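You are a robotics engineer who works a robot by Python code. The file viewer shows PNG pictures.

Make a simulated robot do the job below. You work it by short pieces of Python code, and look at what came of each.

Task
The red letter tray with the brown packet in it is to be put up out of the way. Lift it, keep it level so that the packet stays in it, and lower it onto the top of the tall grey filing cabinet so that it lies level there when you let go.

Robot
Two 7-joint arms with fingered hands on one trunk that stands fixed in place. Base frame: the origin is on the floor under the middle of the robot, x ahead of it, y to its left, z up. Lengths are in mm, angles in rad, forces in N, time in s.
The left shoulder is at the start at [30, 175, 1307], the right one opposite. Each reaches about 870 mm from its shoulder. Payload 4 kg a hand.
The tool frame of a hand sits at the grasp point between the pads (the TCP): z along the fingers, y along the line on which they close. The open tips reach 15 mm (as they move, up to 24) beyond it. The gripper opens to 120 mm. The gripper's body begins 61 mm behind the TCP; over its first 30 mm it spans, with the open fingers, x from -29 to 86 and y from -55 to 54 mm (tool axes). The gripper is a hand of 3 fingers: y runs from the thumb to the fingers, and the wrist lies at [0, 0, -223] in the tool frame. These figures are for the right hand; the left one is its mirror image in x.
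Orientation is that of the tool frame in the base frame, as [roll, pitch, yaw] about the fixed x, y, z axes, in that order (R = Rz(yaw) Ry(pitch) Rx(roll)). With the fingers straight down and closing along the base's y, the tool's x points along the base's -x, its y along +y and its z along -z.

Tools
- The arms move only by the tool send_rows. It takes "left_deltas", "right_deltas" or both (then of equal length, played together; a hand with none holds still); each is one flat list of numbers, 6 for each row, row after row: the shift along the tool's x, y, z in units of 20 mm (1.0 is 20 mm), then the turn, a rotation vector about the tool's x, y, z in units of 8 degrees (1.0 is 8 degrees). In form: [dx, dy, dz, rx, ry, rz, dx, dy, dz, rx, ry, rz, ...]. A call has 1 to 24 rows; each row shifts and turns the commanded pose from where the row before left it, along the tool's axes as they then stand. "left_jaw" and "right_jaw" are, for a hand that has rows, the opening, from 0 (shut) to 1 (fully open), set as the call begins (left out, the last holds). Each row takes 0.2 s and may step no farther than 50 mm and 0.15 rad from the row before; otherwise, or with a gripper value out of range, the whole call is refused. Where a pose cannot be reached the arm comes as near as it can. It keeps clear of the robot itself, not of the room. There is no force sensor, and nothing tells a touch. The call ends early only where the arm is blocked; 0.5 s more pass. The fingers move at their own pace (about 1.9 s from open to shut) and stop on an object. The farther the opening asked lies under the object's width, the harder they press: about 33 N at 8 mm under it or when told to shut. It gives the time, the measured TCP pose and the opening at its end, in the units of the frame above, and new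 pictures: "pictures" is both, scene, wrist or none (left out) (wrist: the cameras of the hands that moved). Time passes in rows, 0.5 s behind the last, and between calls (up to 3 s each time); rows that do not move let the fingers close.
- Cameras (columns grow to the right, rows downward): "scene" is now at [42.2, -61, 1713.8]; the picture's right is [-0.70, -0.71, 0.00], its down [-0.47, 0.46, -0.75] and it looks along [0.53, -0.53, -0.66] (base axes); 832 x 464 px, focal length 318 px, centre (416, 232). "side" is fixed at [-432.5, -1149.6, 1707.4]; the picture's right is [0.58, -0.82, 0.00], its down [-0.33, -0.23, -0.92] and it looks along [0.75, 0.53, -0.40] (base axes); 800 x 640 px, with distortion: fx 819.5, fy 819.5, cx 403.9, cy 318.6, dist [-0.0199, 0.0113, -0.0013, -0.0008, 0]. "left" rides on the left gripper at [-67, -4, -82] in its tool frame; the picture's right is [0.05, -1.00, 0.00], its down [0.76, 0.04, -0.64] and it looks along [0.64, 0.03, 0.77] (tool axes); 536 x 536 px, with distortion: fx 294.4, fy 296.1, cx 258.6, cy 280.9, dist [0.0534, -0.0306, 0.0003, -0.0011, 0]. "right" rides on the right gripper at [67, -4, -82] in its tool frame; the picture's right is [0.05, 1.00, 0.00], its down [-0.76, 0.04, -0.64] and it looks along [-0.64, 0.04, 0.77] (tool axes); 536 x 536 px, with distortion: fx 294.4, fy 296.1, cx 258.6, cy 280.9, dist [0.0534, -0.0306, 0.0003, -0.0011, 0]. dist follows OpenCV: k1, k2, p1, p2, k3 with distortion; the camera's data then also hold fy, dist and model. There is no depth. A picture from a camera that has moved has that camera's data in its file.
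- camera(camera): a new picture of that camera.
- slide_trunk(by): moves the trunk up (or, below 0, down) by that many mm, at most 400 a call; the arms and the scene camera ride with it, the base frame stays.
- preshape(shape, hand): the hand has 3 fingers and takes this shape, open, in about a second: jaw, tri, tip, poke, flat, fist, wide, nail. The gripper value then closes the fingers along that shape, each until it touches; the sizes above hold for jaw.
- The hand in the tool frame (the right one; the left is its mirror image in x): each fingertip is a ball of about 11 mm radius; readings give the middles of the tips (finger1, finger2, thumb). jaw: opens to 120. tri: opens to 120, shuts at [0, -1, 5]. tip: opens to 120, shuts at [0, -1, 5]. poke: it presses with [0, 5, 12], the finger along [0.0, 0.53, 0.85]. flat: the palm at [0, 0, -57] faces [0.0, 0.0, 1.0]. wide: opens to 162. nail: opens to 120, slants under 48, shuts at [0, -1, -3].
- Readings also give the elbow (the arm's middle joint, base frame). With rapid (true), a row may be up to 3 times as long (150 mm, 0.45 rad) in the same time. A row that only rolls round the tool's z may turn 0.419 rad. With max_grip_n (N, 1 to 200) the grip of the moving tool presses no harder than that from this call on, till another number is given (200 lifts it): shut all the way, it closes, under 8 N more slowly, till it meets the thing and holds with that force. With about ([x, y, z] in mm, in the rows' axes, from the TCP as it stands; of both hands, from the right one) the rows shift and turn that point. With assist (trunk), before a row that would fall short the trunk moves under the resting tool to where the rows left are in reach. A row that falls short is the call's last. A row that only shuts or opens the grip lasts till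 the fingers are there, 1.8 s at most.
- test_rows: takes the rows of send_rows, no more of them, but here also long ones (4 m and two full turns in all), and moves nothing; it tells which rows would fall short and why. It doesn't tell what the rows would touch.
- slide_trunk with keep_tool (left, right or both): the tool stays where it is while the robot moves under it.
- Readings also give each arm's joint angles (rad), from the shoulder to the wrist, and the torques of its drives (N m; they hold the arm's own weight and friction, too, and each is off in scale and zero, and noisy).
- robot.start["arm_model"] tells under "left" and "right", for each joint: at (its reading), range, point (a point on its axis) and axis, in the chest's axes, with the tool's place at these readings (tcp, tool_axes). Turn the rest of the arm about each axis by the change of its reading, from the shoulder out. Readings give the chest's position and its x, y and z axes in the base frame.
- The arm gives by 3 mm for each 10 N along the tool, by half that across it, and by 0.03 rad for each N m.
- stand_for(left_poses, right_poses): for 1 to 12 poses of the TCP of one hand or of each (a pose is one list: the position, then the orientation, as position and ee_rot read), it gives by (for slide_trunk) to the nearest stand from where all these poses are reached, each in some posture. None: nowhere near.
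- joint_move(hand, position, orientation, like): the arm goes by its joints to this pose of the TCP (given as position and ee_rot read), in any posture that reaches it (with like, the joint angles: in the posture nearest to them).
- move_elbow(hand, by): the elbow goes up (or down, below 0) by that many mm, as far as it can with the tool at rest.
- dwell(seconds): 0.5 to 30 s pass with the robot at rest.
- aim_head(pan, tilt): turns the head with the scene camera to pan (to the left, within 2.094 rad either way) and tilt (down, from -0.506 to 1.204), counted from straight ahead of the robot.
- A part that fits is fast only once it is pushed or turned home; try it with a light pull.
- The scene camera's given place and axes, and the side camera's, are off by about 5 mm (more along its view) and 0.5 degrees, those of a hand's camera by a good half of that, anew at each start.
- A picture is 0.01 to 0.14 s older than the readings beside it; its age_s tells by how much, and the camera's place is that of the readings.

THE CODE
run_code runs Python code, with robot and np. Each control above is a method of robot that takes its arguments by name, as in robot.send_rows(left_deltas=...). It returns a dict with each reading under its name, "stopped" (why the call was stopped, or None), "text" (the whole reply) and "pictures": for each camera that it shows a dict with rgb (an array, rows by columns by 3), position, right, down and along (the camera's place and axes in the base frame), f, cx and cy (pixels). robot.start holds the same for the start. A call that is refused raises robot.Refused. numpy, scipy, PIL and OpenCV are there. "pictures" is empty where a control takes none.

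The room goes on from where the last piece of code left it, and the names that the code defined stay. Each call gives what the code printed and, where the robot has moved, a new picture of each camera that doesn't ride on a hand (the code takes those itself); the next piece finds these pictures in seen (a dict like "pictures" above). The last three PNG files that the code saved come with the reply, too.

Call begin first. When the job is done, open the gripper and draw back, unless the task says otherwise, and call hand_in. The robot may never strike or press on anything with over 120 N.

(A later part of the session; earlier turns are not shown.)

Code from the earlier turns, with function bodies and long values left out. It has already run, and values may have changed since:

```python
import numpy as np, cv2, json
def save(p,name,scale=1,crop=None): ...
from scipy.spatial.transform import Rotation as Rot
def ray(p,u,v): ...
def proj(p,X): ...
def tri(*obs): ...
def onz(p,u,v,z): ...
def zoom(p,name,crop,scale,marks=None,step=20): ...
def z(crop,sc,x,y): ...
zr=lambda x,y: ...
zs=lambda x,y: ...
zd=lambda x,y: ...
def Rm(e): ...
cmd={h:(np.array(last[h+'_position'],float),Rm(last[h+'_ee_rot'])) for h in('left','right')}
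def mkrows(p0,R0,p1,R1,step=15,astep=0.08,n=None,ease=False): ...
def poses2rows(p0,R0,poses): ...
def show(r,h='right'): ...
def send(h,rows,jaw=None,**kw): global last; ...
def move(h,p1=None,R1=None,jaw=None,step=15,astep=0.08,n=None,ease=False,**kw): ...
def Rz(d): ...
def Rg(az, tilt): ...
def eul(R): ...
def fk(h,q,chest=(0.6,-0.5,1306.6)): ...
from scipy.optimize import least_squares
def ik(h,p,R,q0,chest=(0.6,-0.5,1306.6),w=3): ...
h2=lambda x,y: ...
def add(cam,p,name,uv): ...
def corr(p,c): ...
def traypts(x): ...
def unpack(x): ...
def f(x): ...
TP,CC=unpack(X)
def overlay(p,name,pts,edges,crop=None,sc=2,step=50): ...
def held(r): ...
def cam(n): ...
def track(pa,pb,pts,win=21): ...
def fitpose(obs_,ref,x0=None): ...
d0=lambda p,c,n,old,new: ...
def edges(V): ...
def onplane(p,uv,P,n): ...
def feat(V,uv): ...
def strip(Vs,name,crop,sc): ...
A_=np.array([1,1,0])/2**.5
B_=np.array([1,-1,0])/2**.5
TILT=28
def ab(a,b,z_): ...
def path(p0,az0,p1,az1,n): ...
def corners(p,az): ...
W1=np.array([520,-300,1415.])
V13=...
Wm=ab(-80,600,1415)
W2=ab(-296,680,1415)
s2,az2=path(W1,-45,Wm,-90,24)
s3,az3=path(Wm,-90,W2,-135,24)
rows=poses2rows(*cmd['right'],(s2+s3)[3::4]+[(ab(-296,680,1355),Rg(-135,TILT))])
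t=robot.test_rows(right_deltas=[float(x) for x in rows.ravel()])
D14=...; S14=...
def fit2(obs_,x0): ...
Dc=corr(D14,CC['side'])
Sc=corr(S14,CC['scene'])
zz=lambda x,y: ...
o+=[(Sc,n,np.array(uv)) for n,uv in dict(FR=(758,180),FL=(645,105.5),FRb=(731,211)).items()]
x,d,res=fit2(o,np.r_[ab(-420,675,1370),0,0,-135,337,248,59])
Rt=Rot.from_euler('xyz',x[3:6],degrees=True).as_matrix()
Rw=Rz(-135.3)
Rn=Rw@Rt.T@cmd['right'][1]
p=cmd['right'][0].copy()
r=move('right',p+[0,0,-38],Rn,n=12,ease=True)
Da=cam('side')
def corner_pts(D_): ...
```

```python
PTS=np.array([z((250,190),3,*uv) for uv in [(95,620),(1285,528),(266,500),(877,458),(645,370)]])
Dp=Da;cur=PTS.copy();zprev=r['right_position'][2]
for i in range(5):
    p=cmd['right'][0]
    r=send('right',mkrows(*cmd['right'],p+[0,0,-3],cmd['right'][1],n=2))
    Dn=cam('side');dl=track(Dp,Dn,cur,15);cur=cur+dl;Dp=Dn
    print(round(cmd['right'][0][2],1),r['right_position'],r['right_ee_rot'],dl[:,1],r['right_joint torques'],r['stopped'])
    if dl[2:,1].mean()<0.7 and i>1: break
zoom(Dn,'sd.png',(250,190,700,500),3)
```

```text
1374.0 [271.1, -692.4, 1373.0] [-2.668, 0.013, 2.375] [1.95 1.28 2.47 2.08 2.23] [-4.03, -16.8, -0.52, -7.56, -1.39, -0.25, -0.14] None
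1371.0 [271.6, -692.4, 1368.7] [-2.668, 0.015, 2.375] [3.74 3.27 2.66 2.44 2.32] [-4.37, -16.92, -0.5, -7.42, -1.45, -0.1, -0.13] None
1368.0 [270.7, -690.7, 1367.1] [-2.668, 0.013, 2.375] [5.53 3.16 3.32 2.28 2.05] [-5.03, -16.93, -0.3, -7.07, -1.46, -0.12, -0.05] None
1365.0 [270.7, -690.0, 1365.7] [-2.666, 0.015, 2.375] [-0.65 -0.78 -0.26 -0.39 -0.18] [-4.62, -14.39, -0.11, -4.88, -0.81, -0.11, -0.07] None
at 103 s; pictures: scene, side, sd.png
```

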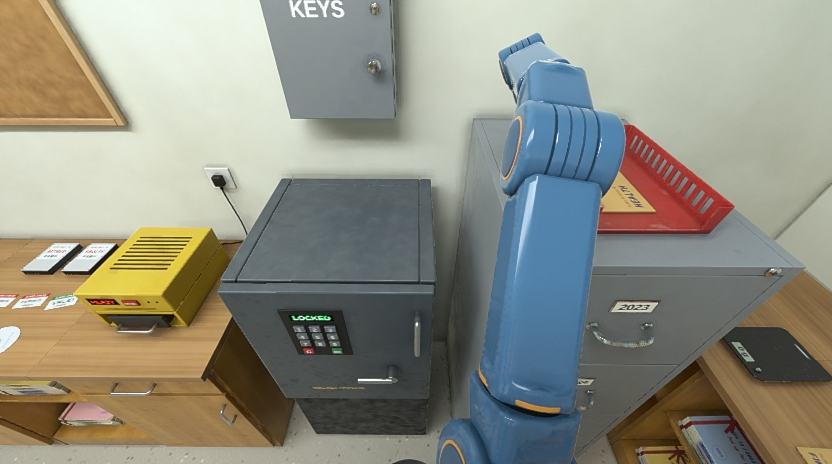

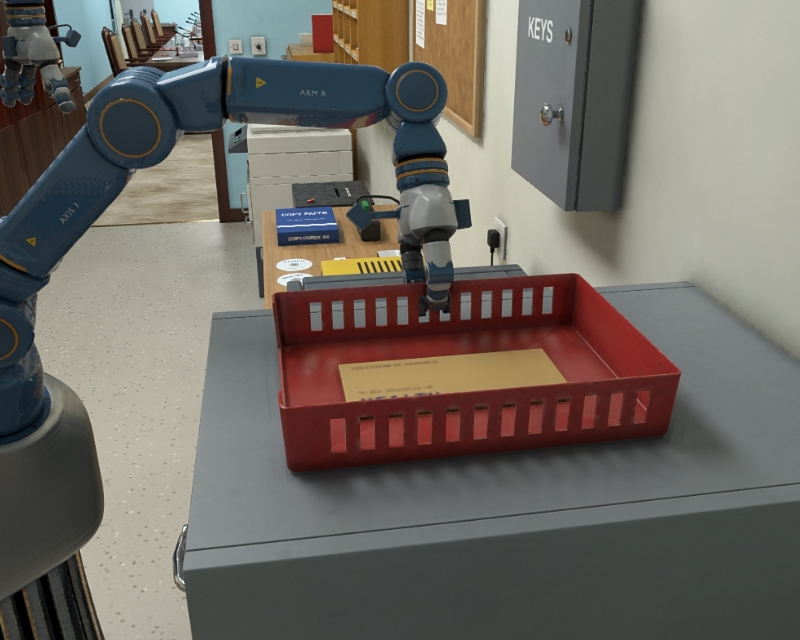

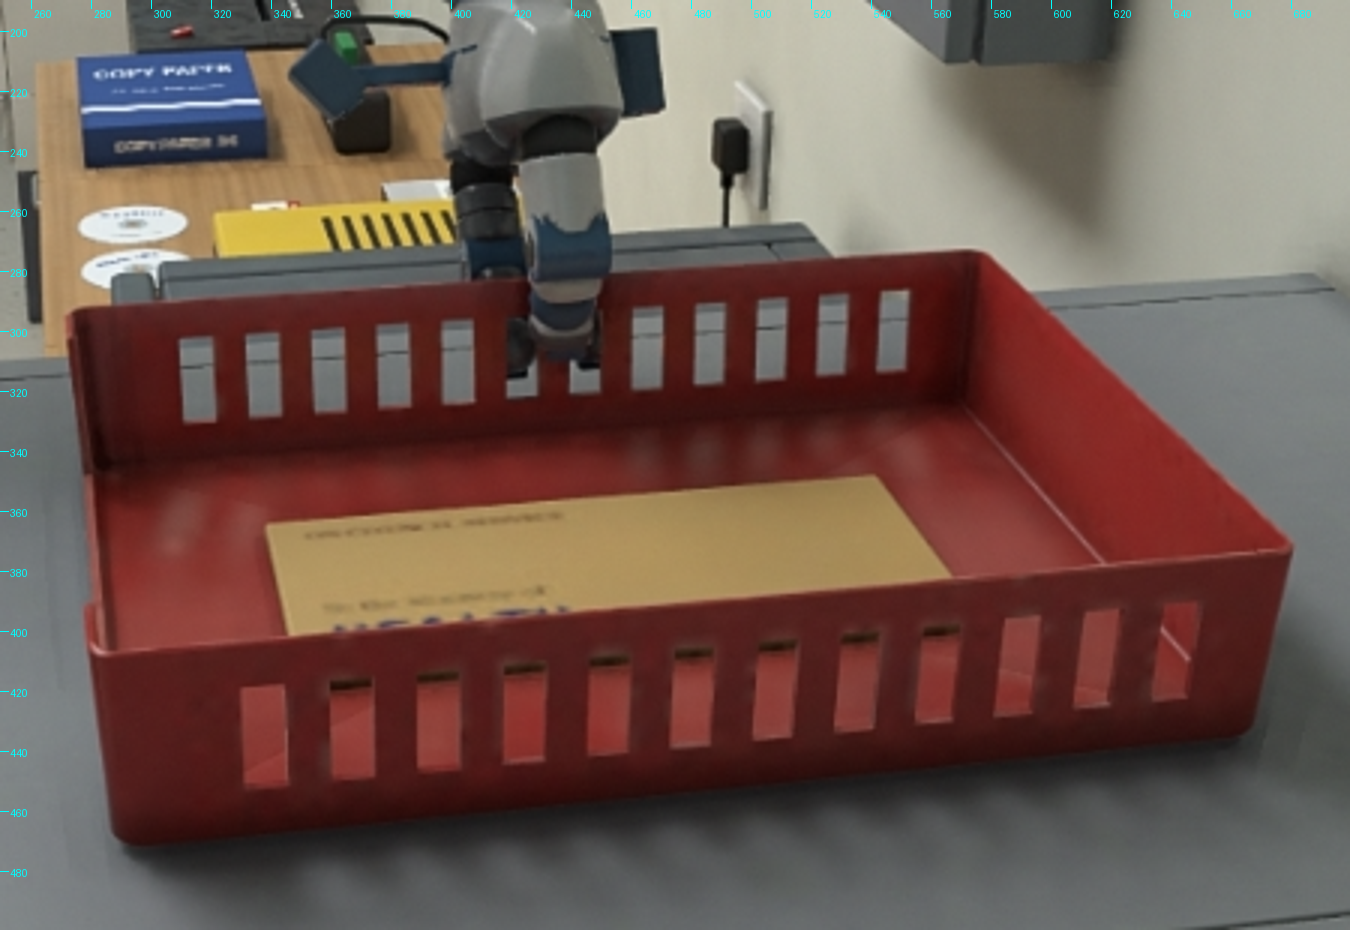

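```python
r=move('right',None,None,jaw=0.33,n=6)
Dq=cam('side');print(track(Dn,Dq,cur,15));Vq=cam('right')
zoom(Dq,'sd.png',(250,190,700,500),3);save(Vq,'r.png',1.6)
```

```text
t 105.8 stopped None right [271.4, -691.7, 1364.3] [-2.666, 0.015, 2.375] open 38.8
  q [0.623, 0.386, -0.312, 1.002, -0.572, 1.426, -1.651] tau [-4.4, -15.32, -0.27, -5.98, -0.65, -0.07, -0.11] elbow [150.8, -372.2, 1550.9] chest [1.4, -0.3, 1306.6]
  tips [[15.8, 29.4, 5.4], [-15.8, 30.2, 5.8], [0.1, -30.3, 2.1]]
  err [-0.1 -1.6 -0.7] [0.02 0.12 0.14]
[[-0.12  0.65]
 [ 0.06  0.68]
 [-0.1   0.24]
 [-0.01  0.27]
 [-0.01  0.03]]
at 106 s; pictures: scene, side, sd.png, r.png
```

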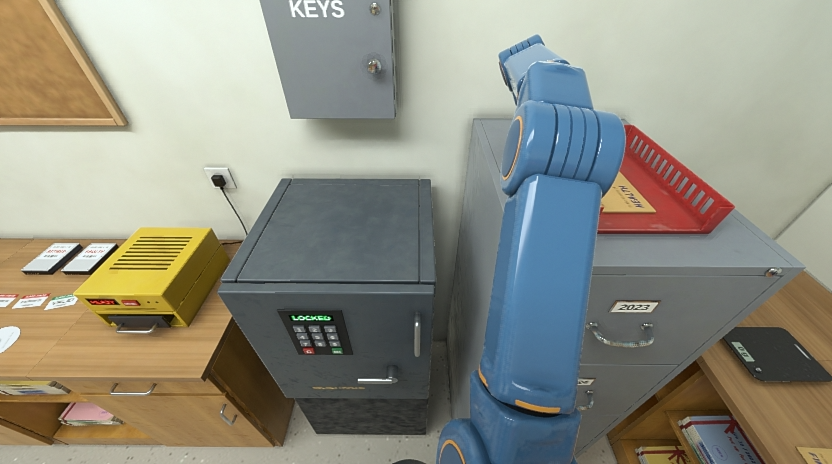

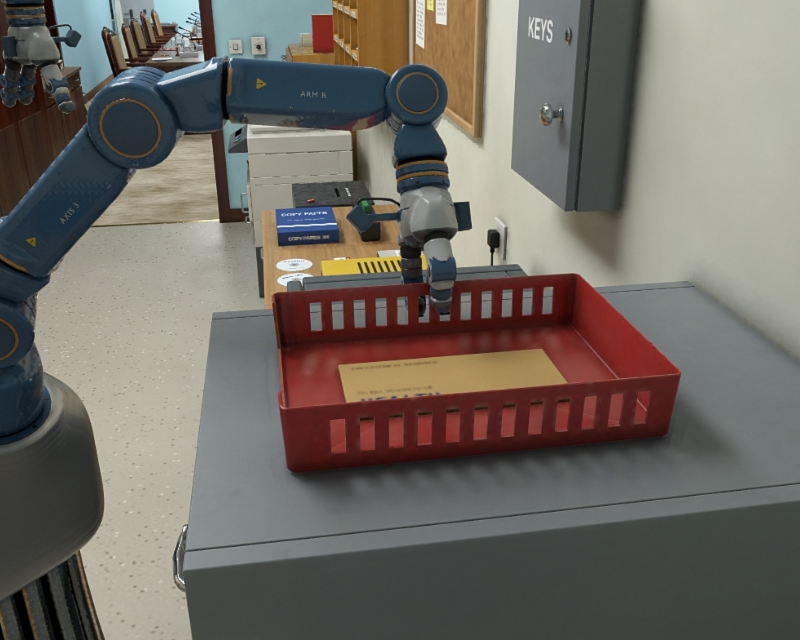

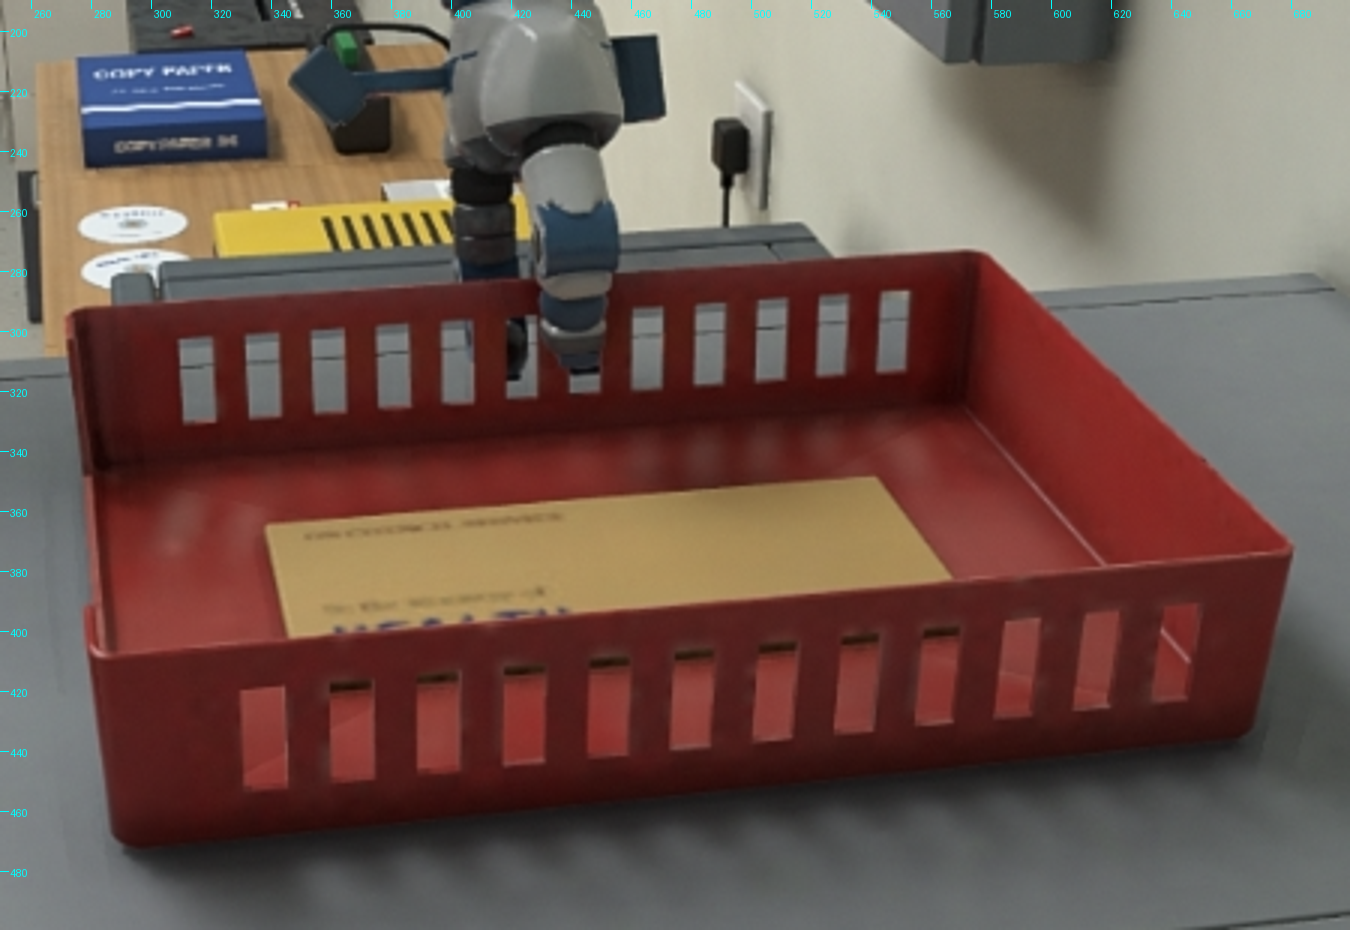

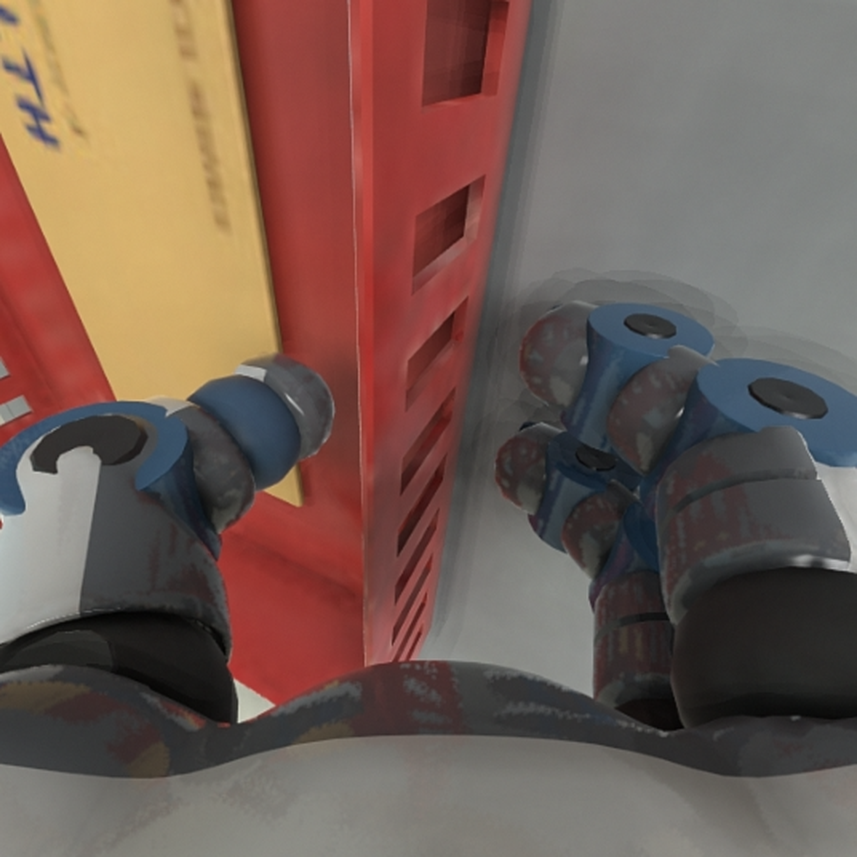

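```python
p=cmd['right'][0].copy()
up=p+[0,0,80];home=np.array([380,-340,1500.])
t=robot.test_rows(right_deltas=[float(v) for v in poses2rows(*cmd['right'],[(up,cmd['right'][1]),(home,Rg(-100,10))]).ravel()]);print(t['text'])
if 'every row' in t['text']:
    r=move('right',up,None,n=10,ease=True)
    if not r['stopped']:
        r=move('right',home,Rg(-100,10),jaw=1.0,n=22,ease=True)
r=robot.dwell(seconds=3)
Df=cam('side');Sf=cam('scene');print(track(Dq,Df,cur[:4],15))
zoom(Df,'sd.png',(250,190,700,500),3);zoom(Sf,'s.png',(460,90,820,290),4)
```

```text
every row is in reach
right fingertips at the last pose, as now bent (base frame): [[368.0, -310.0, 1489.0], [400.0, -315.0, 1489.0], [374.0, -371.0, 1502.0]]
t 108.2 stopped None right [268.8, -691.2, 1443.9] [-2.666, 0.015, 2.375] open 38.8
  q [0.646, 0.471, -0.307, 0.585, -0.548, 1.709, -1.827] tau [-4.64, -16.29, -0.63, -4.8, -0.68, -0.21, -0.06] elbow [168.2, -383.4, 1527.6] chest [1.4, -0.2, 1306.6]
  tips [[15.8, 29.4, 5.4], [-15.8, 30.2, 5.8], [0.1, -30.3, 2.1]]
  err [-2.7 -1.1 -1.1] [0.02 0.12 0.14]
t 113.0 stopped None right [380.3, -340.9, 1499.6] [-2.969, -0.002, 2.965] open 119.2
  q [0.0, 0.087, 0.066, 1.262, -0.541, 1.826, -1.456] tau [-4.21, -8.03, 2.2, -5.11, -0.25, 0.02, -0.05] elbow [96.9, -285.1, 1616.7] chest [1.5, -0.2, 1306.6]
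  tips [[16.3, 70.6, 4.8], [-15.7, 70.6, 4.7], [-0.1, -72.1, 3.4]]
  err [ 0.3 -0.9 -0.4] [ 0.13  0.09 -0.12]
[[ 0.01 -0.  ]
 [-0.06  0.04]
 [-0.18 -0.23]
 [-0.23 -1.07]]
at 116 s; pictures: scene, side, sd.png, s.png
```

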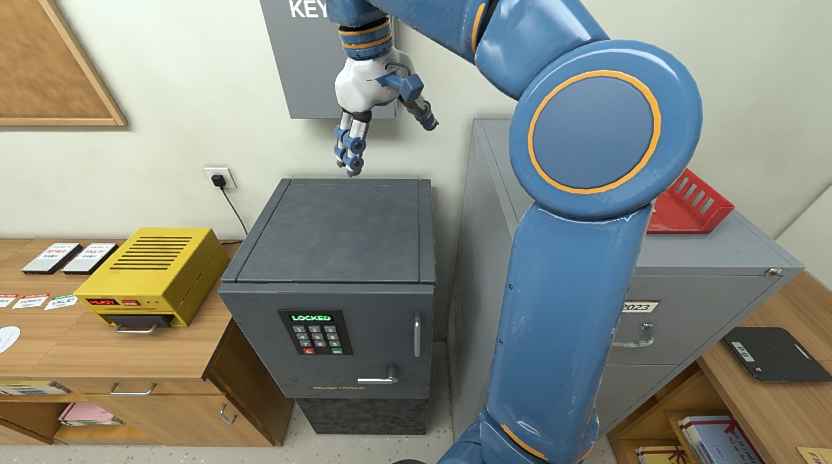

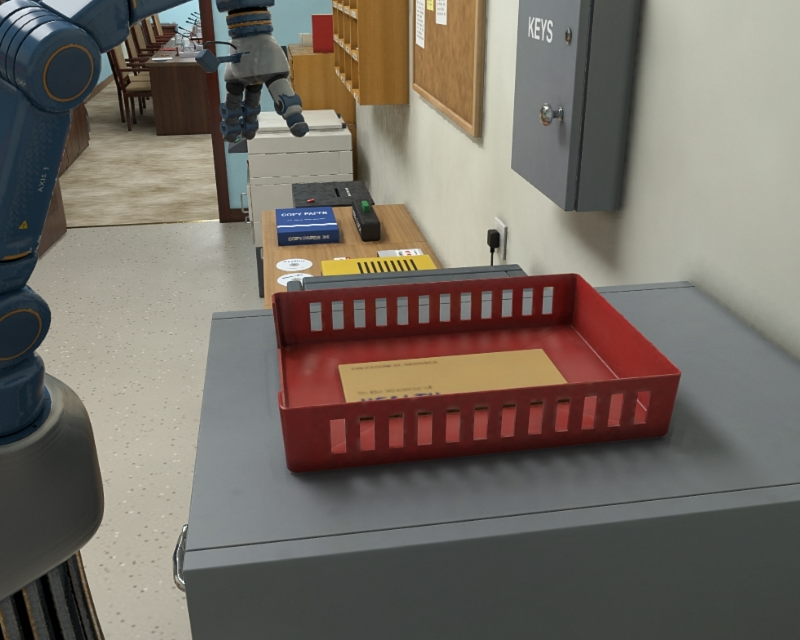

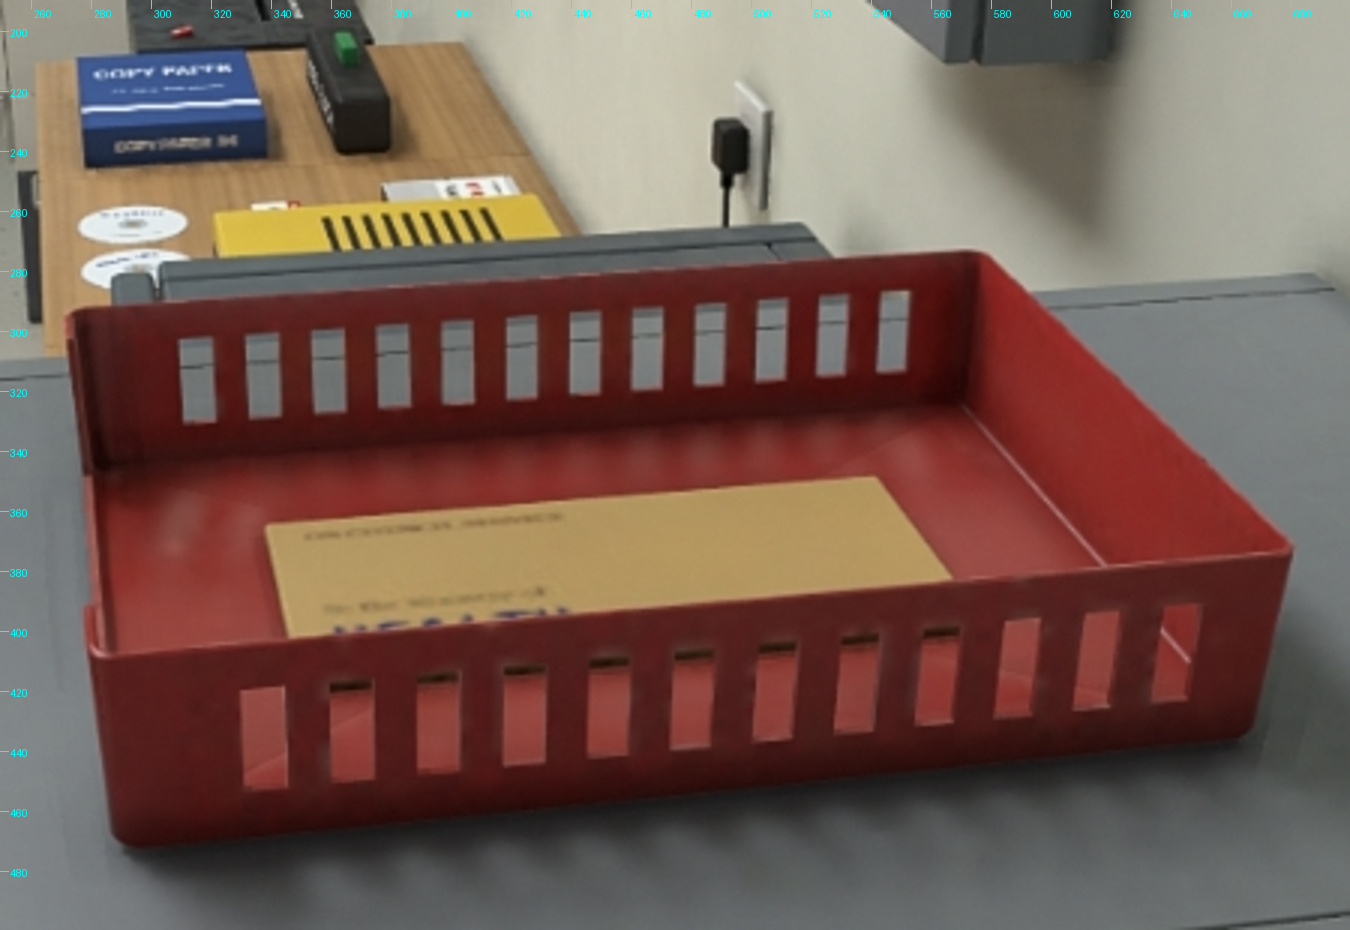

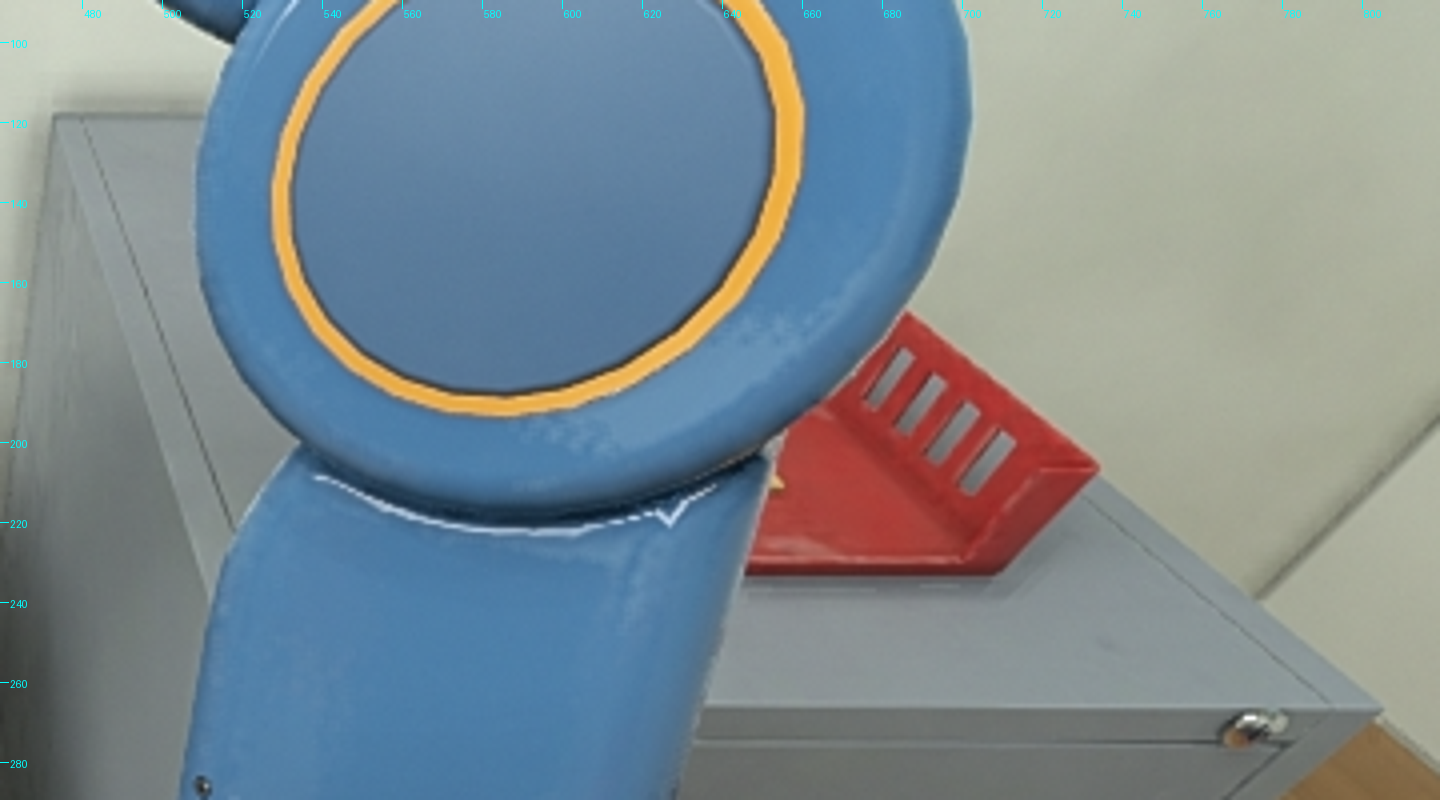

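Request:
hand_in()

```text
Handed in.
```

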